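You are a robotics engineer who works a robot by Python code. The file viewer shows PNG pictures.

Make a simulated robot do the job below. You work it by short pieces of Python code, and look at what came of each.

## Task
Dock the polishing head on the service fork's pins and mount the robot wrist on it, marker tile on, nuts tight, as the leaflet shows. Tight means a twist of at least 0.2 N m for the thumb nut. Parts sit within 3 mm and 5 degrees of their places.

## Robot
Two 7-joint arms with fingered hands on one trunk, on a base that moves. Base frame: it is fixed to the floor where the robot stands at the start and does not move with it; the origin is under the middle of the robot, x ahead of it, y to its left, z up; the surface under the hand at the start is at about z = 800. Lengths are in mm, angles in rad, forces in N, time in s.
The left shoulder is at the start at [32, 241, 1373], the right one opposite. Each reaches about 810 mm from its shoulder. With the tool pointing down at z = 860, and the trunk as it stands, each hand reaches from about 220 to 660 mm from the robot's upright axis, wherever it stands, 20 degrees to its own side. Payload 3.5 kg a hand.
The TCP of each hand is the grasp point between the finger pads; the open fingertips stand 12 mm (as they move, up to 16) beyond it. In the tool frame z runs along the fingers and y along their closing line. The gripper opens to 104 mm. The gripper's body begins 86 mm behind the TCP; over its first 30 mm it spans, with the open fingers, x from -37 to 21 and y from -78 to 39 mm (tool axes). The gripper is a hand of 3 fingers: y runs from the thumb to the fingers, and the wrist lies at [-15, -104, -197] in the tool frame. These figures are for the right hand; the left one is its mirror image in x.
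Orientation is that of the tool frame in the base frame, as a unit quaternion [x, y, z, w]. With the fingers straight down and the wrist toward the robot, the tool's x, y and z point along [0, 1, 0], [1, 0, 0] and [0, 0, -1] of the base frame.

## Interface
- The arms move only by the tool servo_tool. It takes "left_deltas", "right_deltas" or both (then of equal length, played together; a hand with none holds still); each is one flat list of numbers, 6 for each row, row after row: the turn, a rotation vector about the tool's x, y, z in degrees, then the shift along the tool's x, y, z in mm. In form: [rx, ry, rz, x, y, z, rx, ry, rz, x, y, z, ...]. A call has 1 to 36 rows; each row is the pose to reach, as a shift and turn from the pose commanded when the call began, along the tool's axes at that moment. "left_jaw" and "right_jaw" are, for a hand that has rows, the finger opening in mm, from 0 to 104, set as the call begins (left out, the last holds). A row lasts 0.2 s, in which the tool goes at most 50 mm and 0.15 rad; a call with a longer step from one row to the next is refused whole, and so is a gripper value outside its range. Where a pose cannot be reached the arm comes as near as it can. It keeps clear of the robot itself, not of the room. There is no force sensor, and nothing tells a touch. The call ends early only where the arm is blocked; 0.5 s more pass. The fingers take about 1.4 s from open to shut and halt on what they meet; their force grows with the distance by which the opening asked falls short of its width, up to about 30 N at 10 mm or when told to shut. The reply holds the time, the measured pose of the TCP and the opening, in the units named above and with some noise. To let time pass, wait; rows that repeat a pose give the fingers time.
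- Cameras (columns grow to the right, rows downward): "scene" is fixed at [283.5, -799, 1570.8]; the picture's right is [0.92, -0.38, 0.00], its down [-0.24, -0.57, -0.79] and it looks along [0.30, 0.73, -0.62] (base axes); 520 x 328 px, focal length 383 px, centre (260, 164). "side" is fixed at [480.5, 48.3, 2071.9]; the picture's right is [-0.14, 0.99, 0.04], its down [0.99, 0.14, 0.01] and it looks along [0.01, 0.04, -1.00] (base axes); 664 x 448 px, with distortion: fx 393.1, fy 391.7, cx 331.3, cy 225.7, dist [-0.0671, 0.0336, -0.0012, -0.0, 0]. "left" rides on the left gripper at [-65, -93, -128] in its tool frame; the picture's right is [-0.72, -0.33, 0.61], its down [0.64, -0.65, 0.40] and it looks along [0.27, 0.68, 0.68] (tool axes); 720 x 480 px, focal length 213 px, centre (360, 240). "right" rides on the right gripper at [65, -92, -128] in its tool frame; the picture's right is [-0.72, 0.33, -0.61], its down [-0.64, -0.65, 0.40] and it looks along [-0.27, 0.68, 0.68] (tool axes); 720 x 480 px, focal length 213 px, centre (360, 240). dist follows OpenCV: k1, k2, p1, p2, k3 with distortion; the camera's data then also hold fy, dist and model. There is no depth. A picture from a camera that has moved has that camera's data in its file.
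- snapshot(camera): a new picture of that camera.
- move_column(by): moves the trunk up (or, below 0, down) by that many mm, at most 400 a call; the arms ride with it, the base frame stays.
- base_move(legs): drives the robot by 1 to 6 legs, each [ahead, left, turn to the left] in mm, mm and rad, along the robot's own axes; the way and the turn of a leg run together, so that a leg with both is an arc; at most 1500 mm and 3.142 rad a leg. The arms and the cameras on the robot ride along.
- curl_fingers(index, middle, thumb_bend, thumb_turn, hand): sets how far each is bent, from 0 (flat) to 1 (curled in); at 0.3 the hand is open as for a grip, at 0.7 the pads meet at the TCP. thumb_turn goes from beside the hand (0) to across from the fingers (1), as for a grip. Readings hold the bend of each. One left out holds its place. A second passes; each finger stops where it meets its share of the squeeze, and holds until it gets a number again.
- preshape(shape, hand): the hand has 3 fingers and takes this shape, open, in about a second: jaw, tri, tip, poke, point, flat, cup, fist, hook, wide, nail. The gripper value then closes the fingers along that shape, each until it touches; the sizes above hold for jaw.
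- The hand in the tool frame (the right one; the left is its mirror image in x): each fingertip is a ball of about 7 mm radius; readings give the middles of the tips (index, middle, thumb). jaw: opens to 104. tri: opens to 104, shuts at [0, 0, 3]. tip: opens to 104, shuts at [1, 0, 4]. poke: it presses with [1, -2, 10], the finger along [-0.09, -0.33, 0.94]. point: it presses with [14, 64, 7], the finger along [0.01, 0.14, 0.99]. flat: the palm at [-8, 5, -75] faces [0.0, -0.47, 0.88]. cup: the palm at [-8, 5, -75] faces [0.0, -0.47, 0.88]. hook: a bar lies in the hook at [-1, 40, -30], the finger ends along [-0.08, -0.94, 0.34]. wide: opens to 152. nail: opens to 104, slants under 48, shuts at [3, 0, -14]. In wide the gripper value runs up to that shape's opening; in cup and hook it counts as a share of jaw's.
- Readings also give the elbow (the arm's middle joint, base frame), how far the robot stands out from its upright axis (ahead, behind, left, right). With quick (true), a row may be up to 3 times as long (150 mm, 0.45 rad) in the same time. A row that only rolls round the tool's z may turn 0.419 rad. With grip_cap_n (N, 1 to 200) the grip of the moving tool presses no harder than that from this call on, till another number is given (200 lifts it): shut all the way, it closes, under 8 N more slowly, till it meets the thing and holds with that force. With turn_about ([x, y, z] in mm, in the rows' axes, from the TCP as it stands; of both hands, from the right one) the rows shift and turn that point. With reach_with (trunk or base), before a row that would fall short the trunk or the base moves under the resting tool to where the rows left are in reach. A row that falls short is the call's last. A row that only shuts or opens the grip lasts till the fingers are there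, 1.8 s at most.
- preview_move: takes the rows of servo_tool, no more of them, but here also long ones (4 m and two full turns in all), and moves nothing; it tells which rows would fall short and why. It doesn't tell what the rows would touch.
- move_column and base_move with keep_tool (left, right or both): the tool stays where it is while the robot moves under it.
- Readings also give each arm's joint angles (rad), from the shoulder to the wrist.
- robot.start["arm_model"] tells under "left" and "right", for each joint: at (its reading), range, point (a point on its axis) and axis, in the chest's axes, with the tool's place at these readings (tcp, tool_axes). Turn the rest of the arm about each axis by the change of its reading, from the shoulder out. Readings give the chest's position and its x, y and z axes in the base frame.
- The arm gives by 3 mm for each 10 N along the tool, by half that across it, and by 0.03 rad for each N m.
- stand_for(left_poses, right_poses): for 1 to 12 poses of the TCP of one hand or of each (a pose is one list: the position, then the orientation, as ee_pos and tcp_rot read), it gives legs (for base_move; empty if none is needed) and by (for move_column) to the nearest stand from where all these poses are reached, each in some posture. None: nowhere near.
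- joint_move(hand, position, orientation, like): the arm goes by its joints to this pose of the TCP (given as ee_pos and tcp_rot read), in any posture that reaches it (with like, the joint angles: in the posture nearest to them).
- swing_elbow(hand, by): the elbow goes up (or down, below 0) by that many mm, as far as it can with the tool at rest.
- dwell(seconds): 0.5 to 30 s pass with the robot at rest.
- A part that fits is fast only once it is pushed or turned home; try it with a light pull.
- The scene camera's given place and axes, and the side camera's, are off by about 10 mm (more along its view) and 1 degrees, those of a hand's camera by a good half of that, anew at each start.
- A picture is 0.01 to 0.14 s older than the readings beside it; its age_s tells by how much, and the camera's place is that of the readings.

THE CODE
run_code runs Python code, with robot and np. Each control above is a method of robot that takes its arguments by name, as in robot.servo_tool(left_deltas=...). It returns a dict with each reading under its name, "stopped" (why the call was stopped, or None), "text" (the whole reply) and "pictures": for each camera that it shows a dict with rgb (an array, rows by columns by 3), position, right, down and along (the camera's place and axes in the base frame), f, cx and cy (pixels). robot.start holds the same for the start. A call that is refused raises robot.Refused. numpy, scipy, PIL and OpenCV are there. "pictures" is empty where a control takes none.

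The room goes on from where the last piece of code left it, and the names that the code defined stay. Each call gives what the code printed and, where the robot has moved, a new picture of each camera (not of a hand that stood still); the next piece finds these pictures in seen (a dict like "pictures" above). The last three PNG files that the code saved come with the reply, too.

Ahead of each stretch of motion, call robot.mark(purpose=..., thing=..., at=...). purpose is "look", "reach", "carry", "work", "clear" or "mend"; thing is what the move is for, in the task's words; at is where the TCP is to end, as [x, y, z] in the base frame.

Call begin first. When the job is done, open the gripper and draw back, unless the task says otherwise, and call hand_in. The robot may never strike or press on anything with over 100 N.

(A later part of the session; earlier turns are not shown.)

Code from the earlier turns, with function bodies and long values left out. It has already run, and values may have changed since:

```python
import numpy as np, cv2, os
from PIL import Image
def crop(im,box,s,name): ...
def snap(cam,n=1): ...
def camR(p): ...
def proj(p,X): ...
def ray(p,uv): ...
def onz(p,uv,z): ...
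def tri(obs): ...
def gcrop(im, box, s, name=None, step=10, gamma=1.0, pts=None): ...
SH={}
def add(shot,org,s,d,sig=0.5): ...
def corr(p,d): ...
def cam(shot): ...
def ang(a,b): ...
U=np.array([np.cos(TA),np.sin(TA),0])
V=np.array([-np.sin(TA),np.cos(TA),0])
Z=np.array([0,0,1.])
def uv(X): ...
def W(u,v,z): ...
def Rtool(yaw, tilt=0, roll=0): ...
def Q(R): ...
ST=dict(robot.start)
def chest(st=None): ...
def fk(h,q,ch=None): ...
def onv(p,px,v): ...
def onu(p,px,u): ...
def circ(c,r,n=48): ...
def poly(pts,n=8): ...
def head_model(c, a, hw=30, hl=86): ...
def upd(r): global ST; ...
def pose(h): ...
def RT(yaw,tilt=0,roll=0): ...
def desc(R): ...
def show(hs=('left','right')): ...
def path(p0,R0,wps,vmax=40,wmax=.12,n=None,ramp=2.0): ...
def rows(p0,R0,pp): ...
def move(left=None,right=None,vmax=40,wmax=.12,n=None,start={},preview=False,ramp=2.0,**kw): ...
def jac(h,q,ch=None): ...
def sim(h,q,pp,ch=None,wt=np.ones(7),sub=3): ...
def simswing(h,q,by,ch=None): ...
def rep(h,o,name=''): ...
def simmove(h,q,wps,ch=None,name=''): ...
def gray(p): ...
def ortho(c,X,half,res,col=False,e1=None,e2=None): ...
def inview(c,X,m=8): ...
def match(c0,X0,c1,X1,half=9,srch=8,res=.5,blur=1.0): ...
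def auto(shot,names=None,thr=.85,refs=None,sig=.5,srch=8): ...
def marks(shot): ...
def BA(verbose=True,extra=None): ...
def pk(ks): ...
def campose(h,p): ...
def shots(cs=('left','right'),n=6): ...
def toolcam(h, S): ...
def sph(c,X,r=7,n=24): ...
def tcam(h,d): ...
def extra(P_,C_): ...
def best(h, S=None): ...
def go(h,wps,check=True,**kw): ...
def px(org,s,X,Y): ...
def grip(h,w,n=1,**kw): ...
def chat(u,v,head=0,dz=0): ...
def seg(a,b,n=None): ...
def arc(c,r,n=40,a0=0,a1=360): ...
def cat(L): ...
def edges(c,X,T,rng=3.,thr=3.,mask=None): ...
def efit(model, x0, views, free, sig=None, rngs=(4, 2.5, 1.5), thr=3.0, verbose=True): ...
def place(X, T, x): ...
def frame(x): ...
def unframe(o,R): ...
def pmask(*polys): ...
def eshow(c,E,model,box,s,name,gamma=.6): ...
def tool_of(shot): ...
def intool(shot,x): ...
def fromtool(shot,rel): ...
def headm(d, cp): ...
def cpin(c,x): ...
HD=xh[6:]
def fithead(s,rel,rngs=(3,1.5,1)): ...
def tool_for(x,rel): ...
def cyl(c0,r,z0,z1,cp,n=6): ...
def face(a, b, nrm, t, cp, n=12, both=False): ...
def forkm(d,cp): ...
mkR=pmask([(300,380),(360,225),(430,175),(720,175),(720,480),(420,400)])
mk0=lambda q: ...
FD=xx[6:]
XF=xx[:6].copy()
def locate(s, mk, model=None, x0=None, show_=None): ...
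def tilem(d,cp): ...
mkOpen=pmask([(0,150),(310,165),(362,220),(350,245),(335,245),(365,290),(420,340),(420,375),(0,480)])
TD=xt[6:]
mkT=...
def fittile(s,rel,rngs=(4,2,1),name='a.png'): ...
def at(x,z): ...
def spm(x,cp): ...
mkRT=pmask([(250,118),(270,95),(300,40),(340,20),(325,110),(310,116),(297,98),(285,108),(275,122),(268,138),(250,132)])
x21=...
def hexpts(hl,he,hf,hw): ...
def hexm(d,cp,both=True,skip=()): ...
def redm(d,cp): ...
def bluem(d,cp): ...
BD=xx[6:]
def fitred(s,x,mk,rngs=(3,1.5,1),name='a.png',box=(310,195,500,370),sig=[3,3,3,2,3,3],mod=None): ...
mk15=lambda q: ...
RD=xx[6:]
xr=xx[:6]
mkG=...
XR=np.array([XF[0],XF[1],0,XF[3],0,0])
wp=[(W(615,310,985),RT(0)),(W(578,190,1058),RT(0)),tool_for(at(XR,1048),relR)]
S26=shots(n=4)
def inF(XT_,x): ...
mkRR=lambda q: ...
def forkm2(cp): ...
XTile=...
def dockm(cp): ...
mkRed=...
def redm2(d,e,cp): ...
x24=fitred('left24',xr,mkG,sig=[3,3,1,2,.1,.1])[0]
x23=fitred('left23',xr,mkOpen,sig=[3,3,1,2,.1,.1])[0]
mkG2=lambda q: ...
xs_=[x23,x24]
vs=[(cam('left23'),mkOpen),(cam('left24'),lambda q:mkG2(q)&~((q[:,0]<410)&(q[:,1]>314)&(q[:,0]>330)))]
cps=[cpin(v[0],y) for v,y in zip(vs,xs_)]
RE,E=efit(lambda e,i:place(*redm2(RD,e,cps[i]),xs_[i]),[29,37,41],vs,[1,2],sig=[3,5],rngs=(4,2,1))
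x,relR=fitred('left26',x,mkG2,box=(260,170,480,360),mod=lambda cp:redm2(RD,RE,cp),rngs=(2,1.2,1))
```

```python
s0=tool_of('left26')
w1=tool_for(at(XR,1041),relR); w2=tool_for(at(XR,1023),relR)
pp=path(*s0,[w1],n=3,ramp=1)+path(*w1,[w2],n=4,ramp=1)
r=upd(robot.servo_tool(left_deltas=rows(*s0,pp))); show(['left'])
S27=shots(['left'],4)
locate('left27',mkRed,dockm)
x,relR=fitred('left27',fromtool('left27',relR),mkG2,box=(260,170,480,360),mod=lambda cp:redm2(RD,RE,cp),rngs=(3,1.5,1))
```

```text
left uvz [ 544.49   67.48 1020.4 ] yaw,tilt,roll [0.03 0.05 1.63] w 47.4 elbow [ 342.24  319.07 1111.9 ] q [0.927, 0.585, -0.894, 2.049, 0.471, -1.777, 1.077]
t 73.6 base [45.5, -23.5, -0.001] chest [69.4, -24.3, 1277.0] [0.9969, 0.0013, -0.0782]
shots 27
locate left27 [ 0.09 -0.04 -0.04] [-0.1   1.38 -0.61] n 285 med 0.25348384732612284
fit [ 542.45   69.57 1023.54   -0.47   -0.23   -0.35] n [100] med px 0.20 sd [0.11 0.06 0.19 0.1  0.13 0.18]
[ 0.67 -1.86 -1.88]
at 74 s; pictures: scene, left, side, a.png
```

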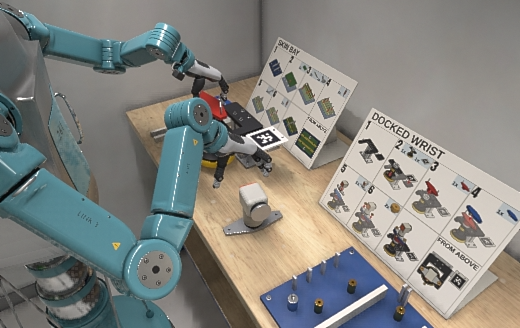

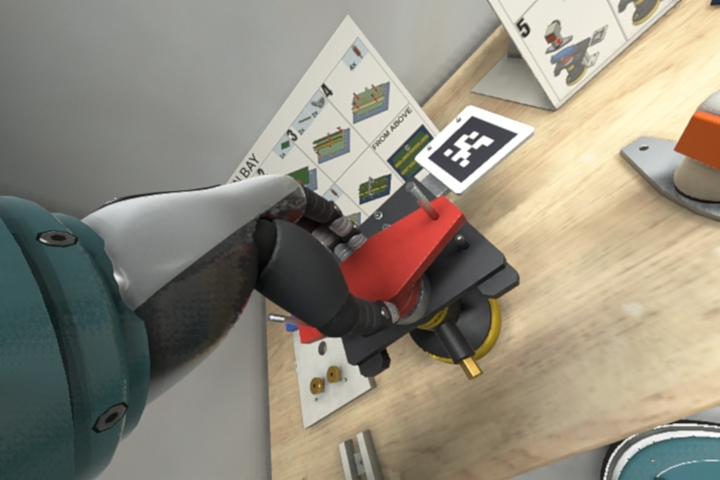

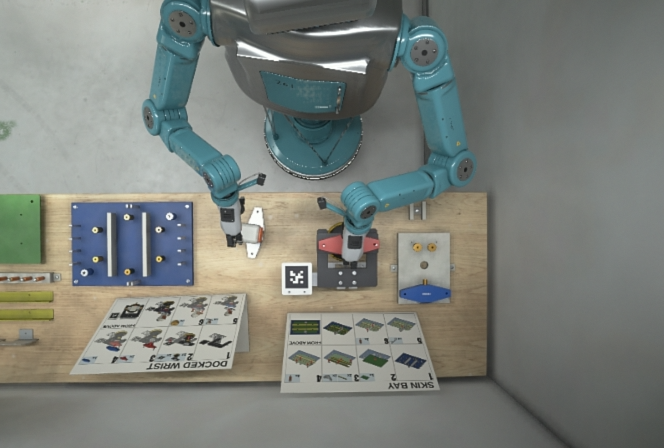

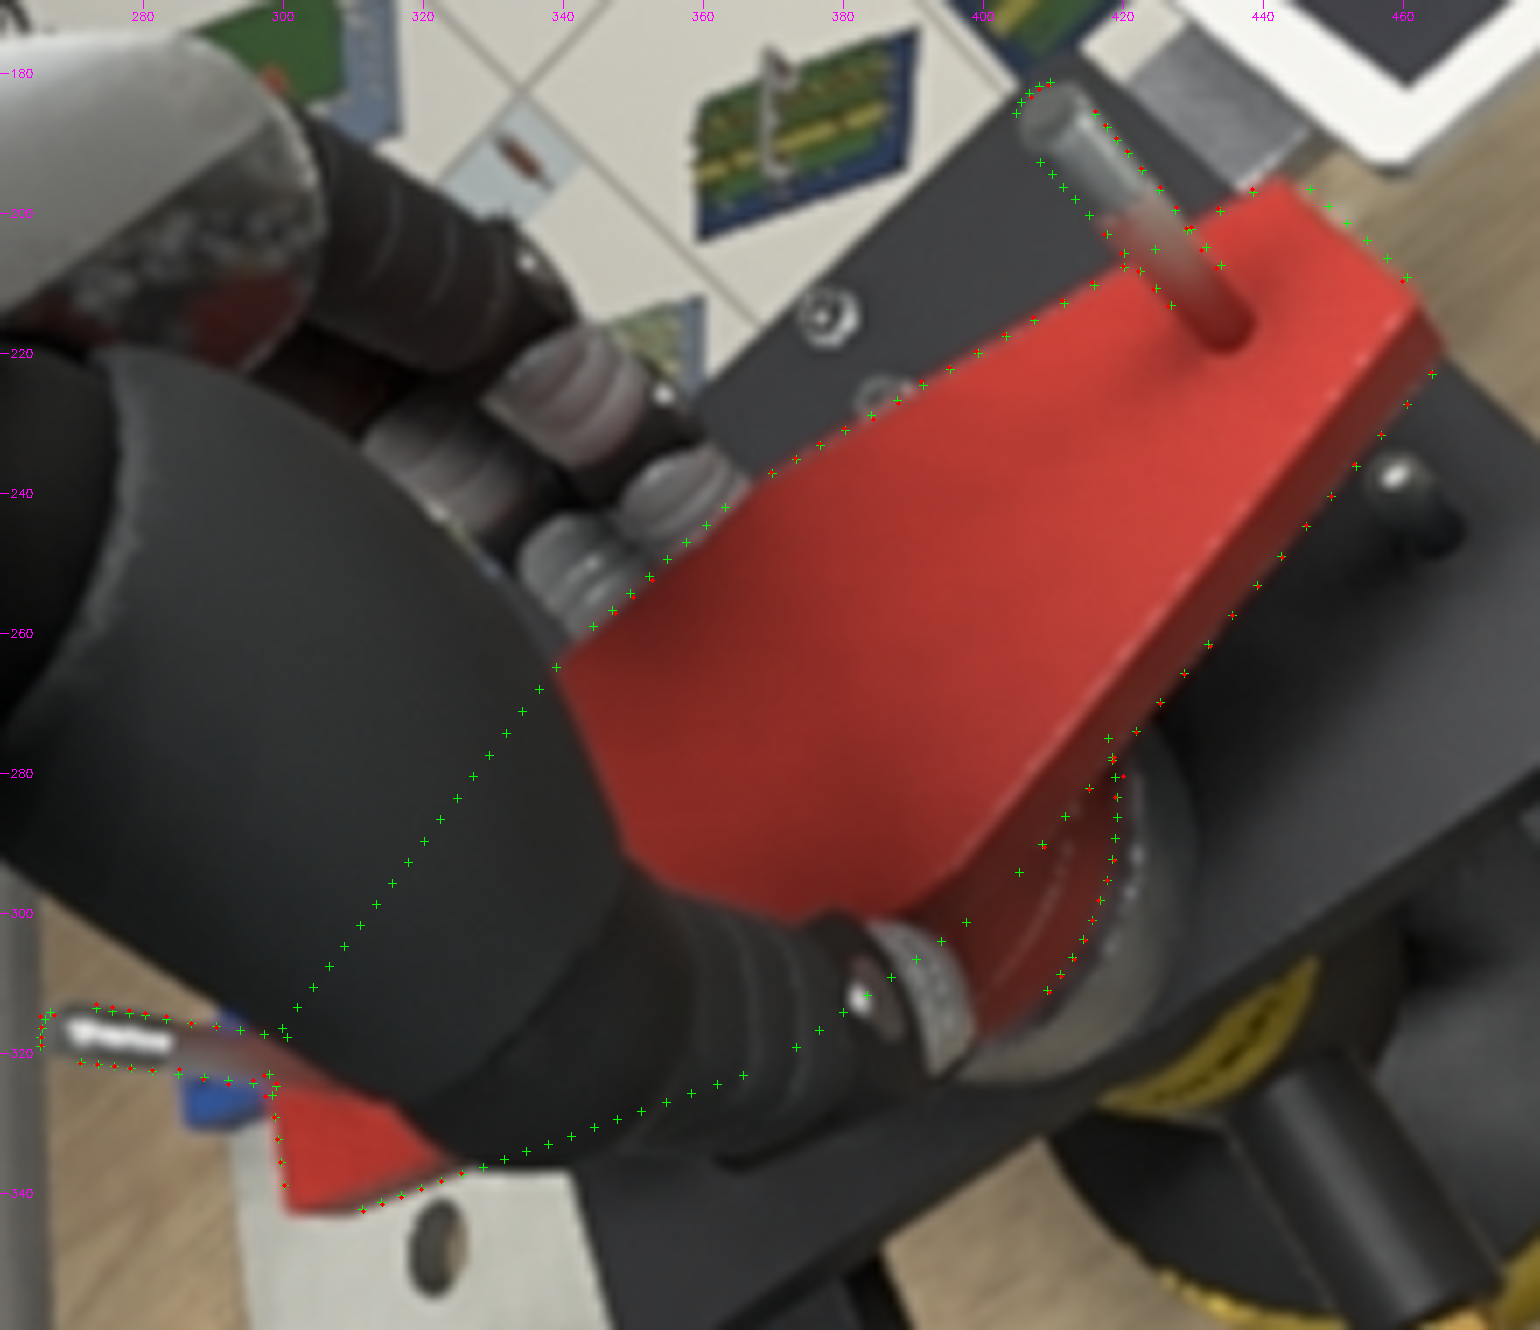

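```python
s0=tool_of('left27')
r=move(left=[(s0[0]-Z*11.5+U*.3+V*.3,s0[1])],n=4,ramp=1,start={'left':s0}); show(['left'])
S28=shots(['left'],4)
locate('left28',mkRed,dockm); print(uv(s0[0]),uv(tool_of('left28')[0]))
x,relR=fitred('left28',fromtool('left28',relR),mkG2,box=(260,170,480,360),mod=lambda cp:redm2(RD,RE,cp),rngs=(3,1.5,1))
```

```text
left uvz [ 544.58   67.37 1013.  ] yaw,tilt,roll [0.03 0.05 1.63] w 47.2 elbow [ 343.91  318.74 1110.6 ] q [0.911, 0.585, -0.902, 2.04, 0.454, -1.756, 1.079]
t 74.7 base [45.4, -23.5, -0.001] chest [68.0, -24.5, 1276.6] [0.997, 0.0013, -0.0776]
shots 28
locate left28 [ 0.13 -0.07 -0.19] [0.8  0.09 0.  ] n 280 med 0.2376684700515717
[ 544.31   68.96 1021.64] [ 544.59   68.78 1013.91]
fit [ 543.09   70.26 1015.73   -1.27   -0.69   -0.76] n [107] med px 0.19 sd [0.11 0.06 0.17 0.1  0.11 0.15]
[ 1.53 -1.49 -1.79]
at 75 s; pictures: scene, left, side, a.png
```

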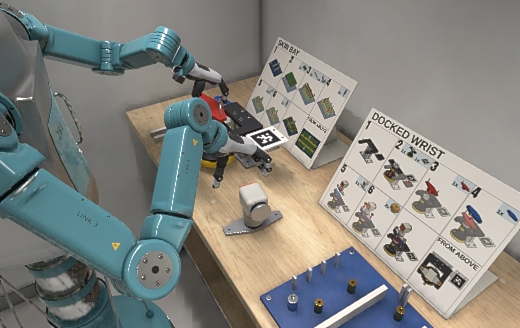

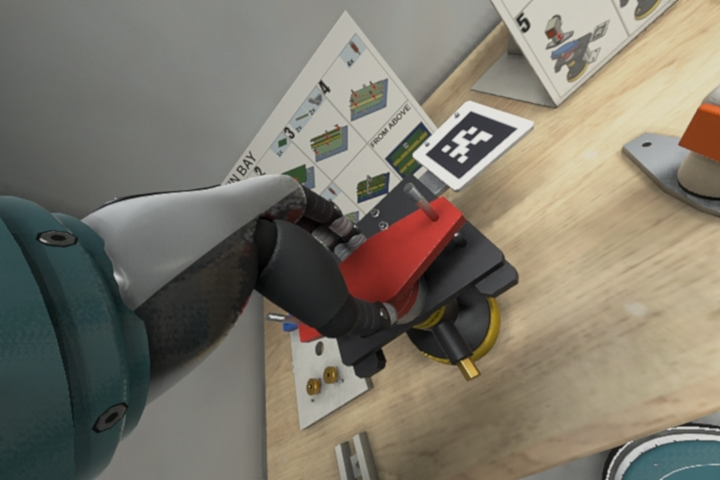

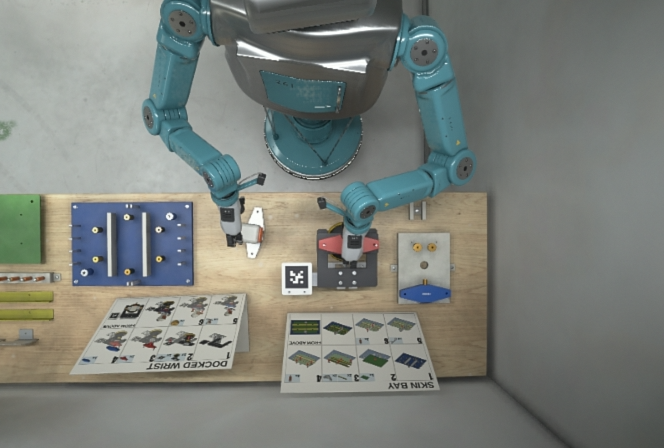

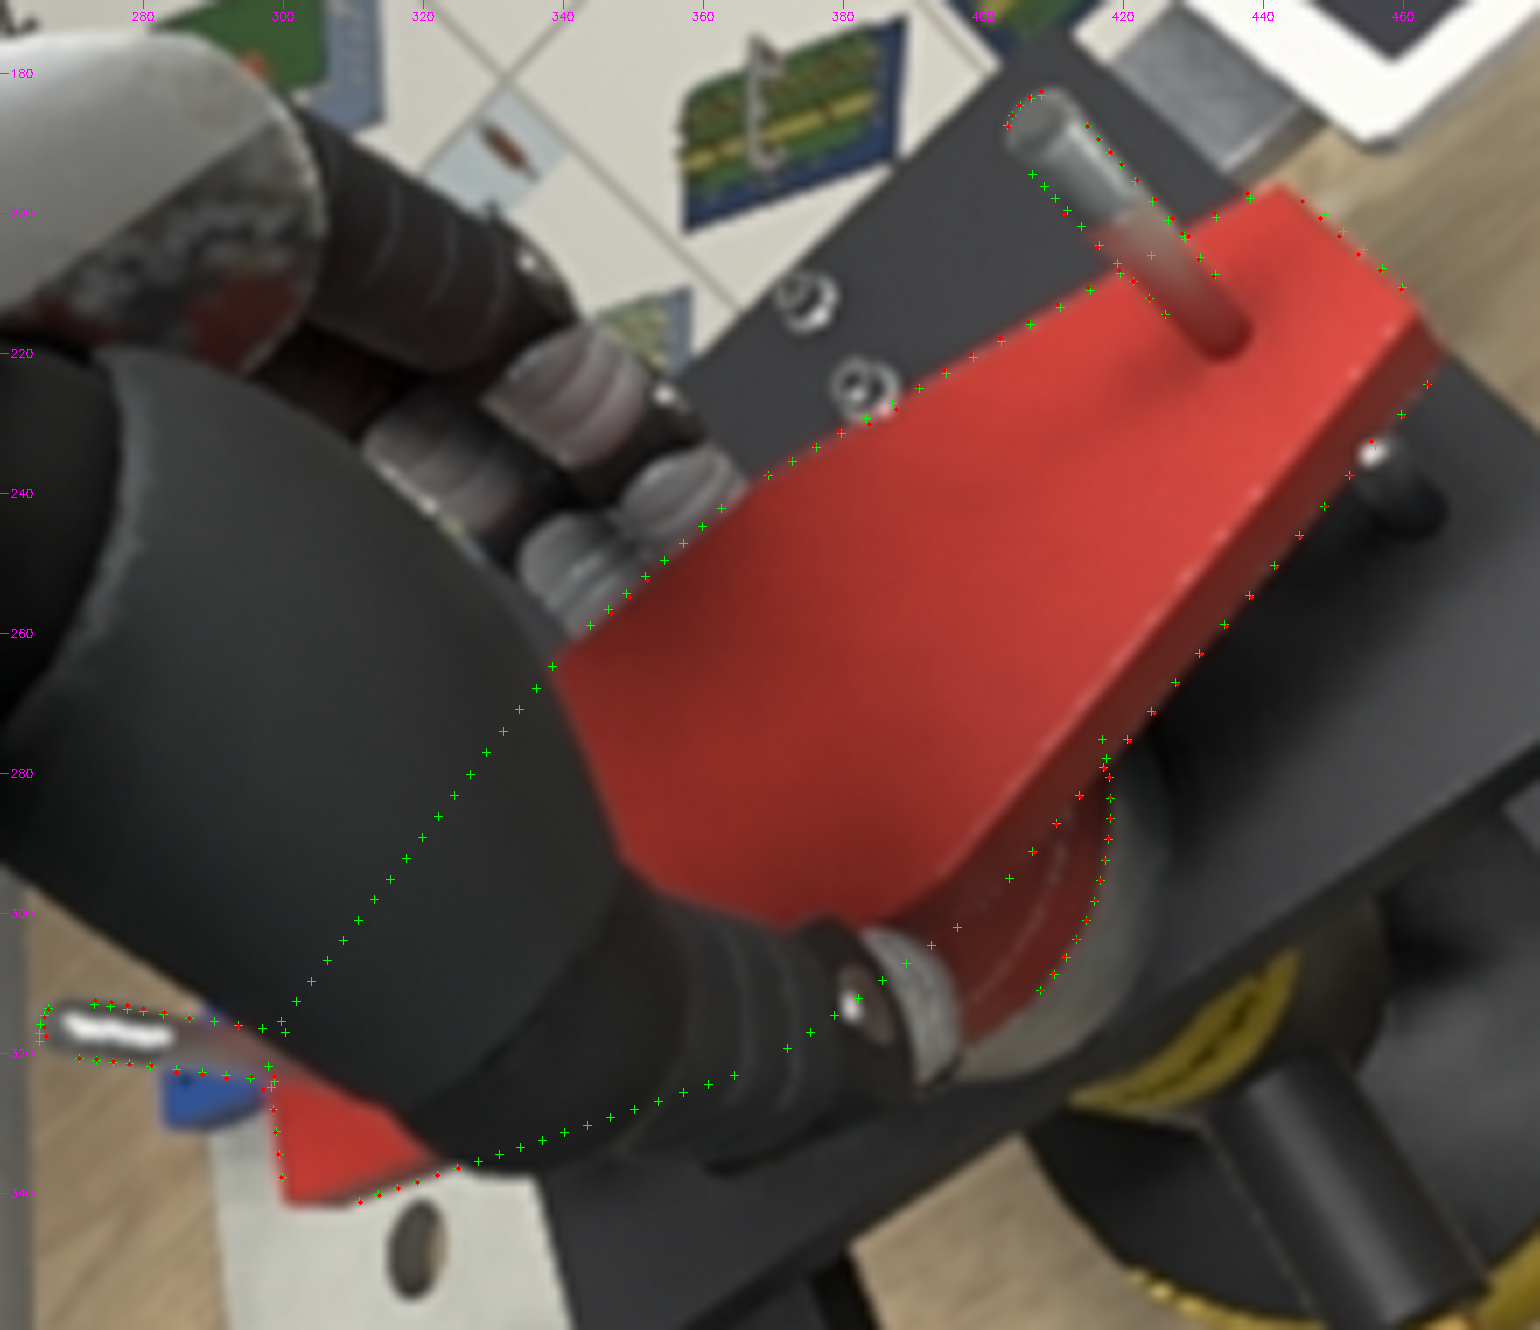

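```python
def hubm(e,cp,span):
    a=np.degrees(np.arctan2(cp[1],cp[0])); return arc([0,0,-e[1]],e[0],14,a+span[0],a+span[1])
ims=[]
for s,half in [('left24',0),('left23',0),('left15',0),('right0',0),('right2',0),('left4',0),('left3',0),('left16',0)]:
    c=cam(s); xx_={'left24':x24,'left23':x23}.get(s,xr); cp=cpin(c,xx_)
    m1=proj(c,place(*hubm([29,33.6],cp,(-80,80)),xx_)[0]); m2=proj(c,place(*hubm([27.2,37],cp,(-80,80)),xx_)[0])
    cc=m1.mean(0); sz=int(max(np.ptp(m1,axis=0).max()*.75,22)); x0=int(np.clip(cc[0]-sz,0,720-2*sz)); y0=int(np.clip(cc[1]-sz,0,480-2*sz)); k=max(1,int(390/(2*sz)))
    im=gcrop(c['rgb'],(x0,y0,x0+2*sz,y0+2*sz),k,None,50,.6,pts=m1)
    for u,v in m2: cv2.circle(im,(int((u-x0+.5)*k),int((v-y0+.5)*k)),2,(0,255,255),-1)
    ims.append(cv2.resize(im,(390,390)))
Image.fromarray(np.vstack([np.hstack(ims[:4]),np.hstack(ims[4:])])).save('a.png')
pk('trNR trNL trFR trFL d1 d3 nutL nutR')
```

```text
trNR [519.77 245.56 817.41] [0.97 0.56 1.2 ]
trNL [519.93 415.35 817.58] [1.06 0.82 1.24]
trFR [748.79 244.27 817.63] [1.12 0.77 1.25]
trFL [749.34 415.48 817.66] [1.14 0.78 1.25]
d1 [500.56 109.46 801.55] [1.   0.65 1.32]
d3 [460.75 -80.64 801.55] [1.   0.57 1.31]
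nutL [565.64 351.76 836.14] [1.02 0.69 1.27]
nutR [565.19 304.7  836.13] [1.   0.62 1.24]
at 75 s; pictures: a.png
```

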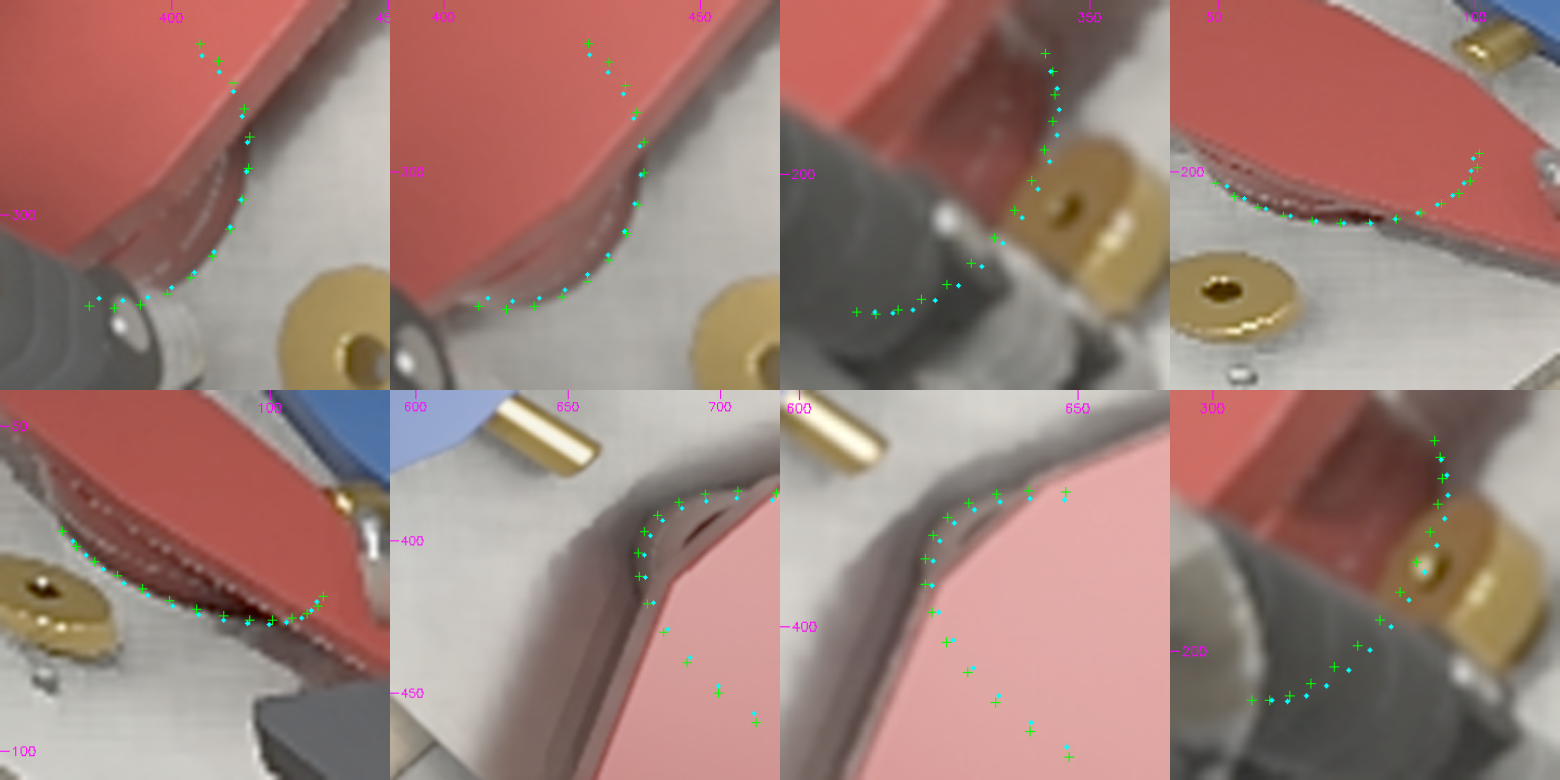

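```python
VV=[('left24',x24,(-25,40)),('left23',x23,(-35,45)),('left15',xr,(5,60)),('left16',xr,(10,60)),('right0',xr,(-40,30)),('right2',xr,(-50,30)),('left4',xr,(-30,50))]
vs=[(cam(s),mk0) for s,_,_ in VV]; cps=[cpin(v[0],y[1]) for v,y in zip(vs,VV)]
for e0 in ([30,31],[31,28]):
    e,E=efit(lambda e,i:place(*hubm(e,cps[i],VV[i][2]),VV[i][1]),e0,vs,[0,1],rngs=(2,1.5,1),thr=2)
ims=[]
for i,(s,xx_,sp) in enumerate(VV):
    c=vs[i][0]; m1=proj(c,place(*hubm(e,cps[i],(-80,80)),xx_)[0])
    cc=m1.mean(0); sz=int(max(np.ptp(m1,axis=0).max()*.7,20)); x0=int(np.clip(cc[0]-sz,0,720-2*sz)); y0=int(np.clip(cc[1]-sz,0,480-2*sz)); k=max(1,int(500/(2*sz)))
    im=gcrop(c['rgb'],(x0,y0,x0+2*sz,y0+2*sz),k,None,50,.6,pts=m1); ims.append(cv2.resize(im,(500,500)))
Image.fromarray(np.vstack([np.hstack(ims[:3]),np.hstack(ims[3:6])])).save('a.png')
a=gcrop(S28['left']['rgb'],(385,265,445,335),12,None,10,.45); b=gcrop(S27['left']['rgb'],(385,265,445,335),12,None,10,.45)
Image.fromarray(np.hstack([b,a])).save('b.png')
```

```text
fit [29.01 33.53] n [13, 13, 14, 12, 11, 14, 8] med px 0.19 sd [0.07 0.16]
fit [29.01 33.54] n [13, 13, 14, 12, 11, 14, 8] med px 0.19 sd [0.07 0.16]
at 75 s; pictures: a.png, b.png
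```

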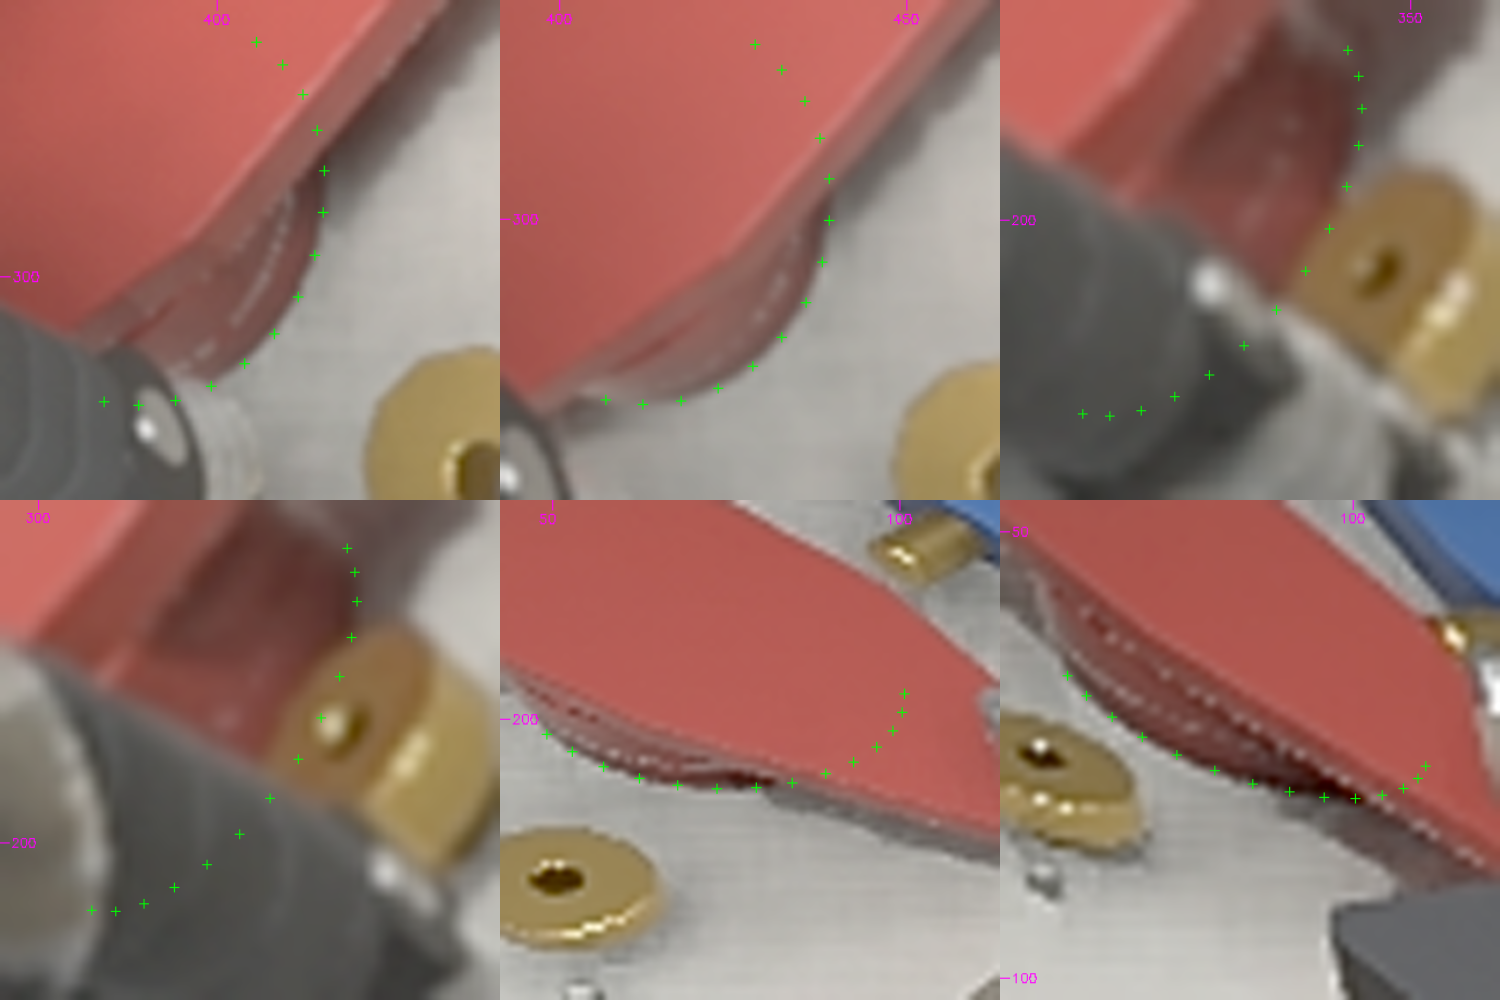

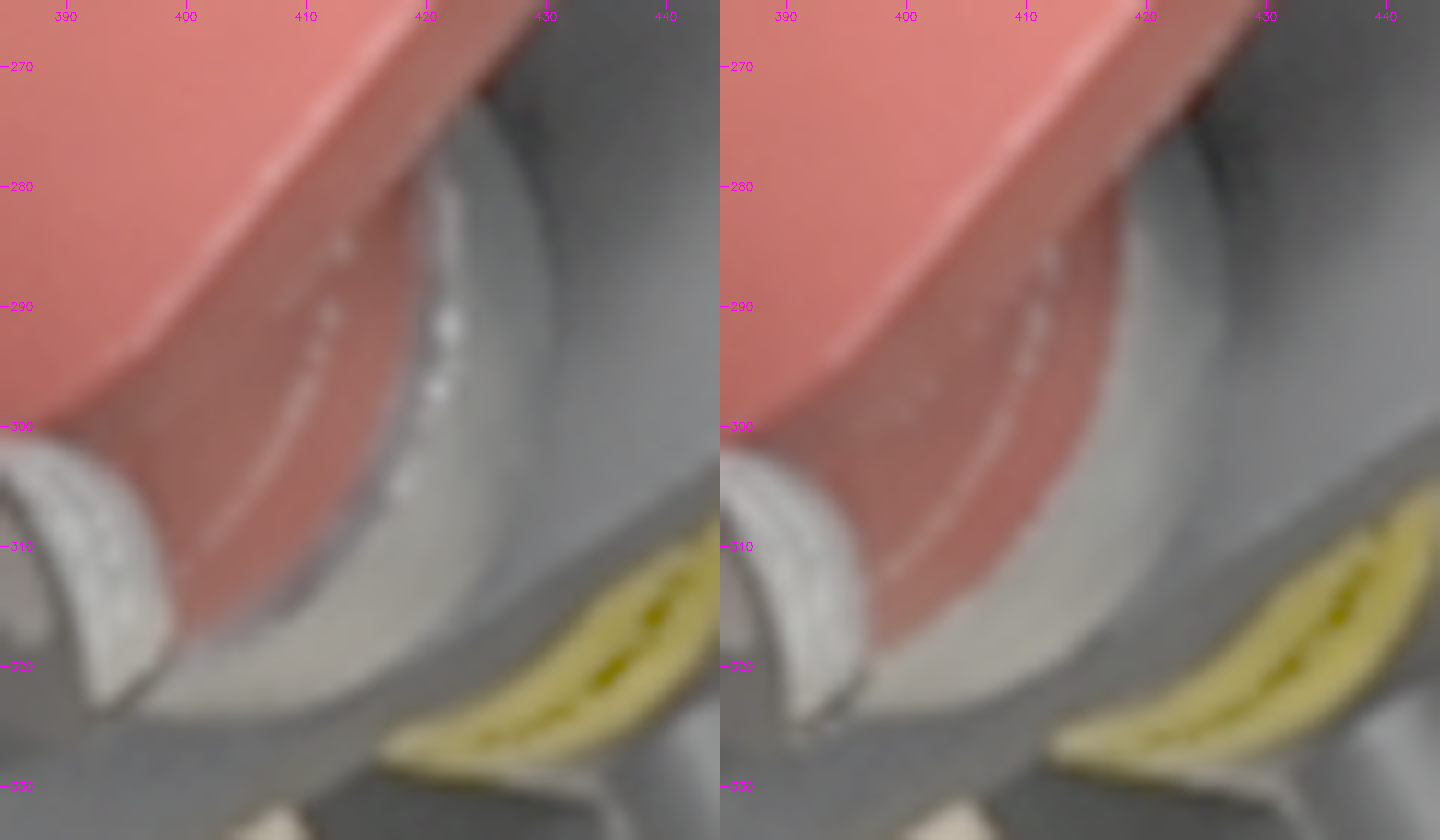

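```python
import inspect
print(BD)
show(['left','right'])
print({k:v for k,v in ST.items() if k not in ('text','pictures')})
```

```text
[81.73 11.04 16.31 27.88 19.   67.93  3.06]
left uvz [ 544.58   67.37 1013.  ] yaw,tilt,roll [0.03 0.05 1.63] w 47.2 elbow [ 343.91  318.74 1110.6 ] q [0.911, 0.585, -0.902, 2.04, 0.454, -1.756, 1.079]
right uvz [ 479.07 -226.98  990.7 ] yaw,tilt,roll [-6.06 -0.08  0.08] w 103.7 elbow [ 203.41 -412.22 1053.4 ] q [0.66, 0.443, -0.709, 2.108, 0.305, -1.735, 0.805]
t 74.7 base [45.4, -23.5, -0.001] chest [68.0, -24.5, 1276.6] [0.997, 0.0013, -0.0776]
{'stopped': None, 'time_s': 74.7, 'left_ee_pos': [529.9, 142.5, 1013.0], 'left_tcp_rot': [0.656, 0.755, 0.009, -0.011], 'left_gripper_width': 47.2, 'left_shape': 'jaw', 'left_bend': [0.51, 0.5, 0.55, 1.0], 'left_fingertips': [[-5.5, 31.7, 4.0], [10.5, 31.8, 3.6], [1.2, -33.0, 3.4]], 'left_joint angles': [0.911, 0.585, -0.902, 2.04, 0.454, -1.756, 1.079], 'left_elbow': [296.2, 363.5, 1110.6], 'right_ee_pos': [506.0, -158.1, 990.7], 'right_tcp_rot': [0.695, 0.719, 0.001, 0.0], 'right_gripper_width': 103.7, 'right_shape': 'jaw', 'right_bend': [0.3, 0.3, 0.3, 0.97], 'right_fingertips': [[6.2, 57.5, 2.9], [-11.2, 60.0, 3.6], [0.1, -59.2, 2.3]], 'right_joint angles': [0.66, 0.443, -0.709, 2.108, 0.305, -1.735, 0.805], 'right_elbow': [258.8, -379.9, 1053.4], 'trunk travel left (down, up)': [-369.0, 385.0], 'robot x, y, heading': [45.4, -23.5, -0.001], 'stands out': [556.0, 240.0, 461.0, 425.0], 'chest position': [68.0, -24.5, 1276.6], 'chest axes': [[0.997, 0.0013, -0.0776], [-0.0013, 1.0, 0.0], [0.0776, 0.0001, 0.997]], 'arm_model': {'left': {'at': [-0.31556, 0.9423, 0.89902, 2.23996, 1.20201, -1.63153, 0.14137], 'range': [[-1.15192, 2.96706], [-0.40143, 2.56563], [-2.56563, 2.56563], [0.03491, 2.51327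], [-2.86234, 2.86234], [-2.00713, 2.00713], [-3.00197, 3.00197]], 'point': [[20.0, 173.5, 0.0], [20.0, 240.5, 0.0], [3.5, 313.7, -50.6], [-12.4, 497.7, -156.8], [62.7, 511.6, -102.7], [201.1, 484.9, 23.6], [235.7, 484.9, -19.2]], 'axis': [[0.0, -1.0, 0.0], [0.9506, 0.0, -0.3103], [0.1824, -0.8089, 0.559], [0.5879, -0.3659, -0.7214], [-0.7313, 0.1407, -0.6674], [-0.1105, -0.99, -0.0876], [-0.6274, 0.0011, 0.7787]], 'slides': [False, False, False, False, False, False, False], 'tcp': [311.9, 469.6, -170.1], 'tool_axes': [[0.0008, 1.0, -0.0008], [0.9995, -0.0008, 0.0325], [0.0325, -0.0008, -0.9995]]}, 'right': {'at': [1.63904, 0.06807, -1.49645, 1.43902, 0.96395, -1.51826, 1.36467], 'range': [[-1.15192, 2.96706], [-0.40143, 2.56563], [-2.56563, 2.56563], [0.03491, 2.51327], [-2.86234, 2.86234], [-2.00713, 2.00713], [-3.00197, 3.00197]], 'point': [[20.0, -173.5, 0.0], [20.0, -240.5, 0.0], [110.1, -246.7, 6.2], [322.0, -232.4, 22.8], [367.3, -151.0, 32.2], [403.8, 34.0, 48.7], [438.3, 34.0, 5.8]], 'axis': [[0.0, -1.0, 0.0], [0.0682, 0.0, -0.9977], [0.9954, -0.0679, 0.0681], [-0.0731, -0.0742, 0.9946], [0.1927, 0.9774, 0.0871], [0.7622, -0.205, 0.6141], [0.6273, -0.0005, -0.7788]], 'slides': [False, False, False, False, False, False, False], 'tcp': [514.5, 49.0, -145.1], 'tool_axes': [[0.0005, 1.0, -0.0002], [0.9995, -0.0005, 0.0323], [0.0323, -0.0003, -0.9995]]}}, "left joints allow a turn about the tool's z of": [3.84, -1.92], "right joints allow a turn about the tool's z of": [1.92, -3.84], 'stopped in row 5 (left hand)': 'the arm was blocked; the commanded pose is now the measured one', 'the right hand was carried 16.0 mm aside': ''}
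at 75 s; pictures: none, as the robot has not moved
```

```python
from PIL import Image
S=shots(('left','scene','side'))
for c in S: Image.fromarray(np.clip(S[c]['rgb'],0,255).astype(np.uint8)).resize((S[c]['rgb'].shape[1]*2,S[c]['rgb'].shape[0]*2),Image.LANCZOS).save(c+'.png')
```

```text
shots 29
at 75 s; pictures: left.png, scene.png, side.png
```

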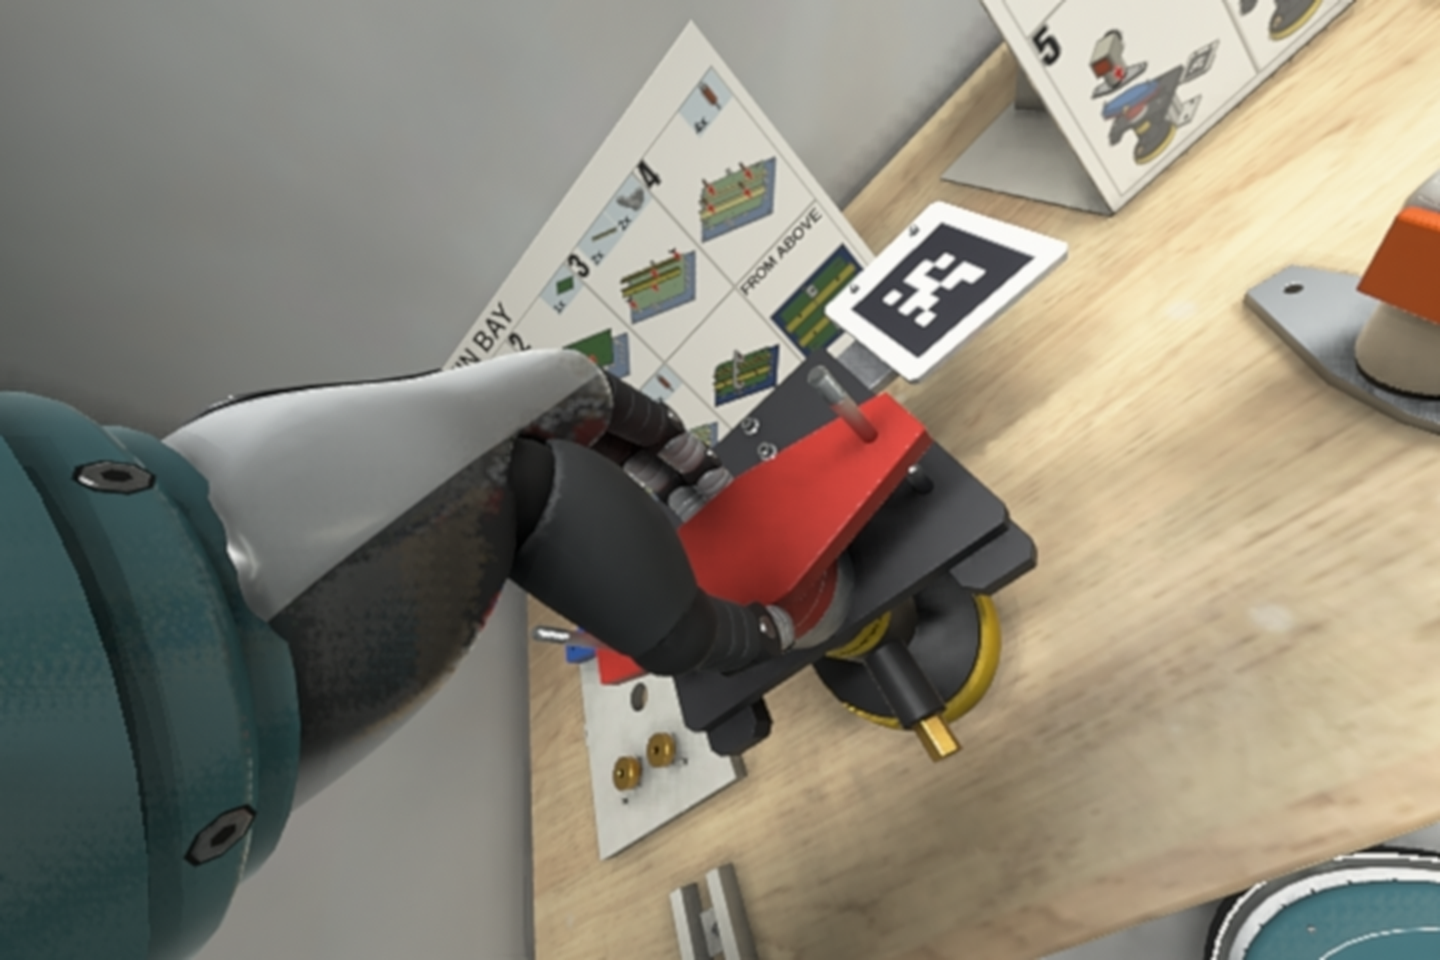

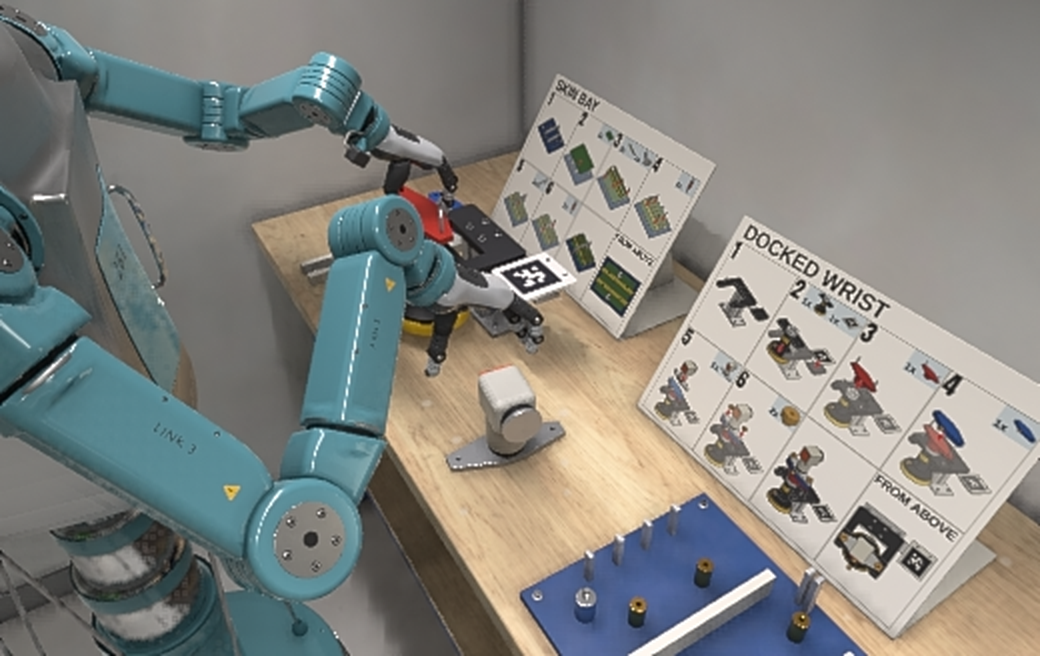

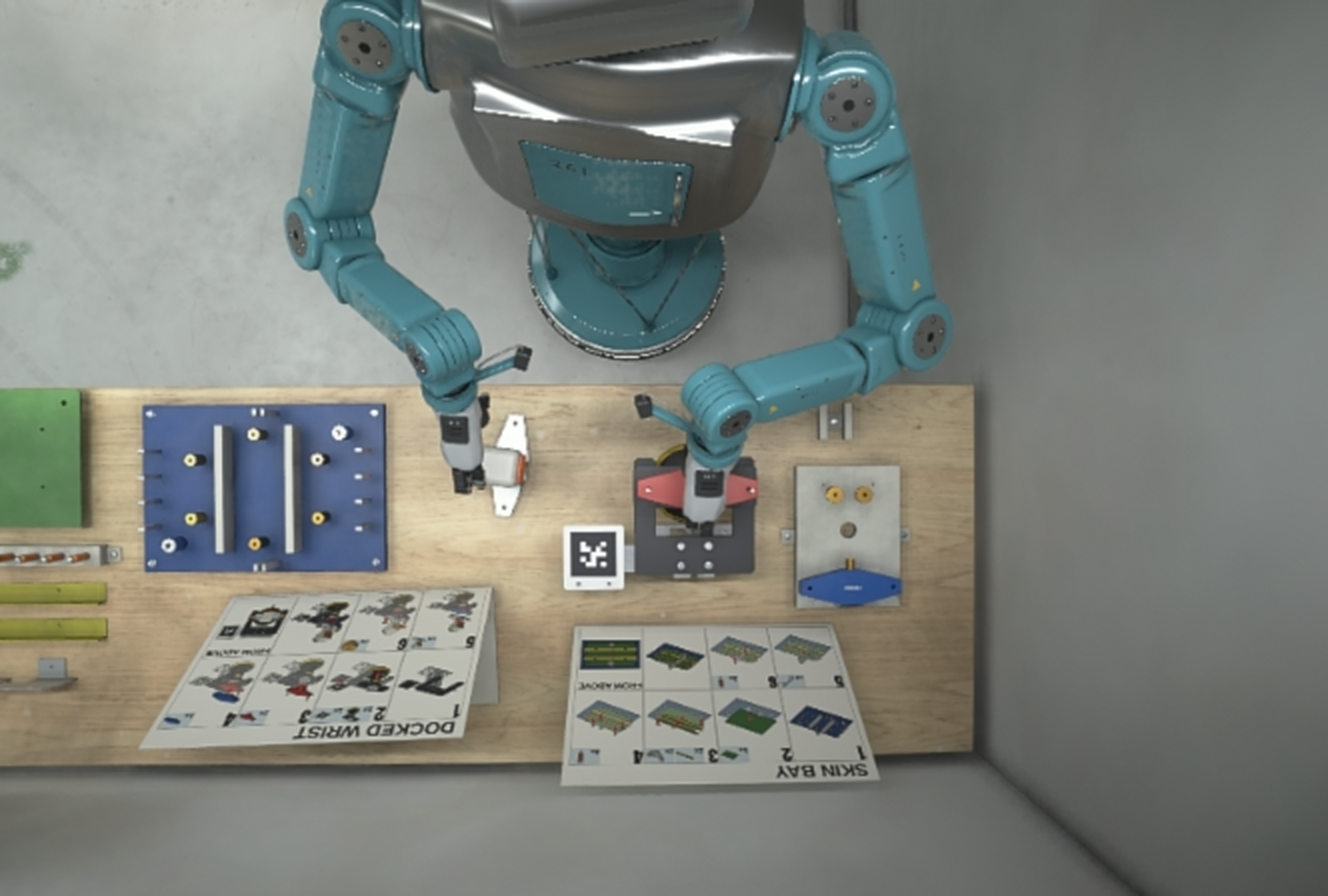

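```python
S2=shots(('right',),8)
gcrop(S['left']['rgb'],(360,240,480,350),9,'a.png',gamma=.7)
Image.fromarray(S2['right']['rgb']).resize((1440,960),Image.LANCZOS).save('b.png')
gcrop(S['scene']['rgb'],(315,105,520,325),5,'c.png',step=1000)
print(list(SH.keys()))
```

```text
shots 30
['scene0', 'side0', 'left0', 'right0', 'left1', 'right1', 'left2', 'right2', 'left3', 'right3', 'left4', 'right4', 'left5', 'left6', 'left7', 'left8', 'left9', 'right9', 'left10', 'right10', 'left11', 'right11', 'left12', 'right12', 'left13', 'right13', 'left14', 'right14', 'left15', 'left16', 'left17', 'left18', 'right18', 'left19', 'right19', 'left20', 'right20', 'left21', 'right21', 'left22', 'right22', 'left23', 'right23', 'left24', 'left25', 'left26', 'right26', 'left27', 'left28', 'left29', 'scene29', 'side29', 'right30']
at 75 s; pictures: a.png, b.png, c.png
```

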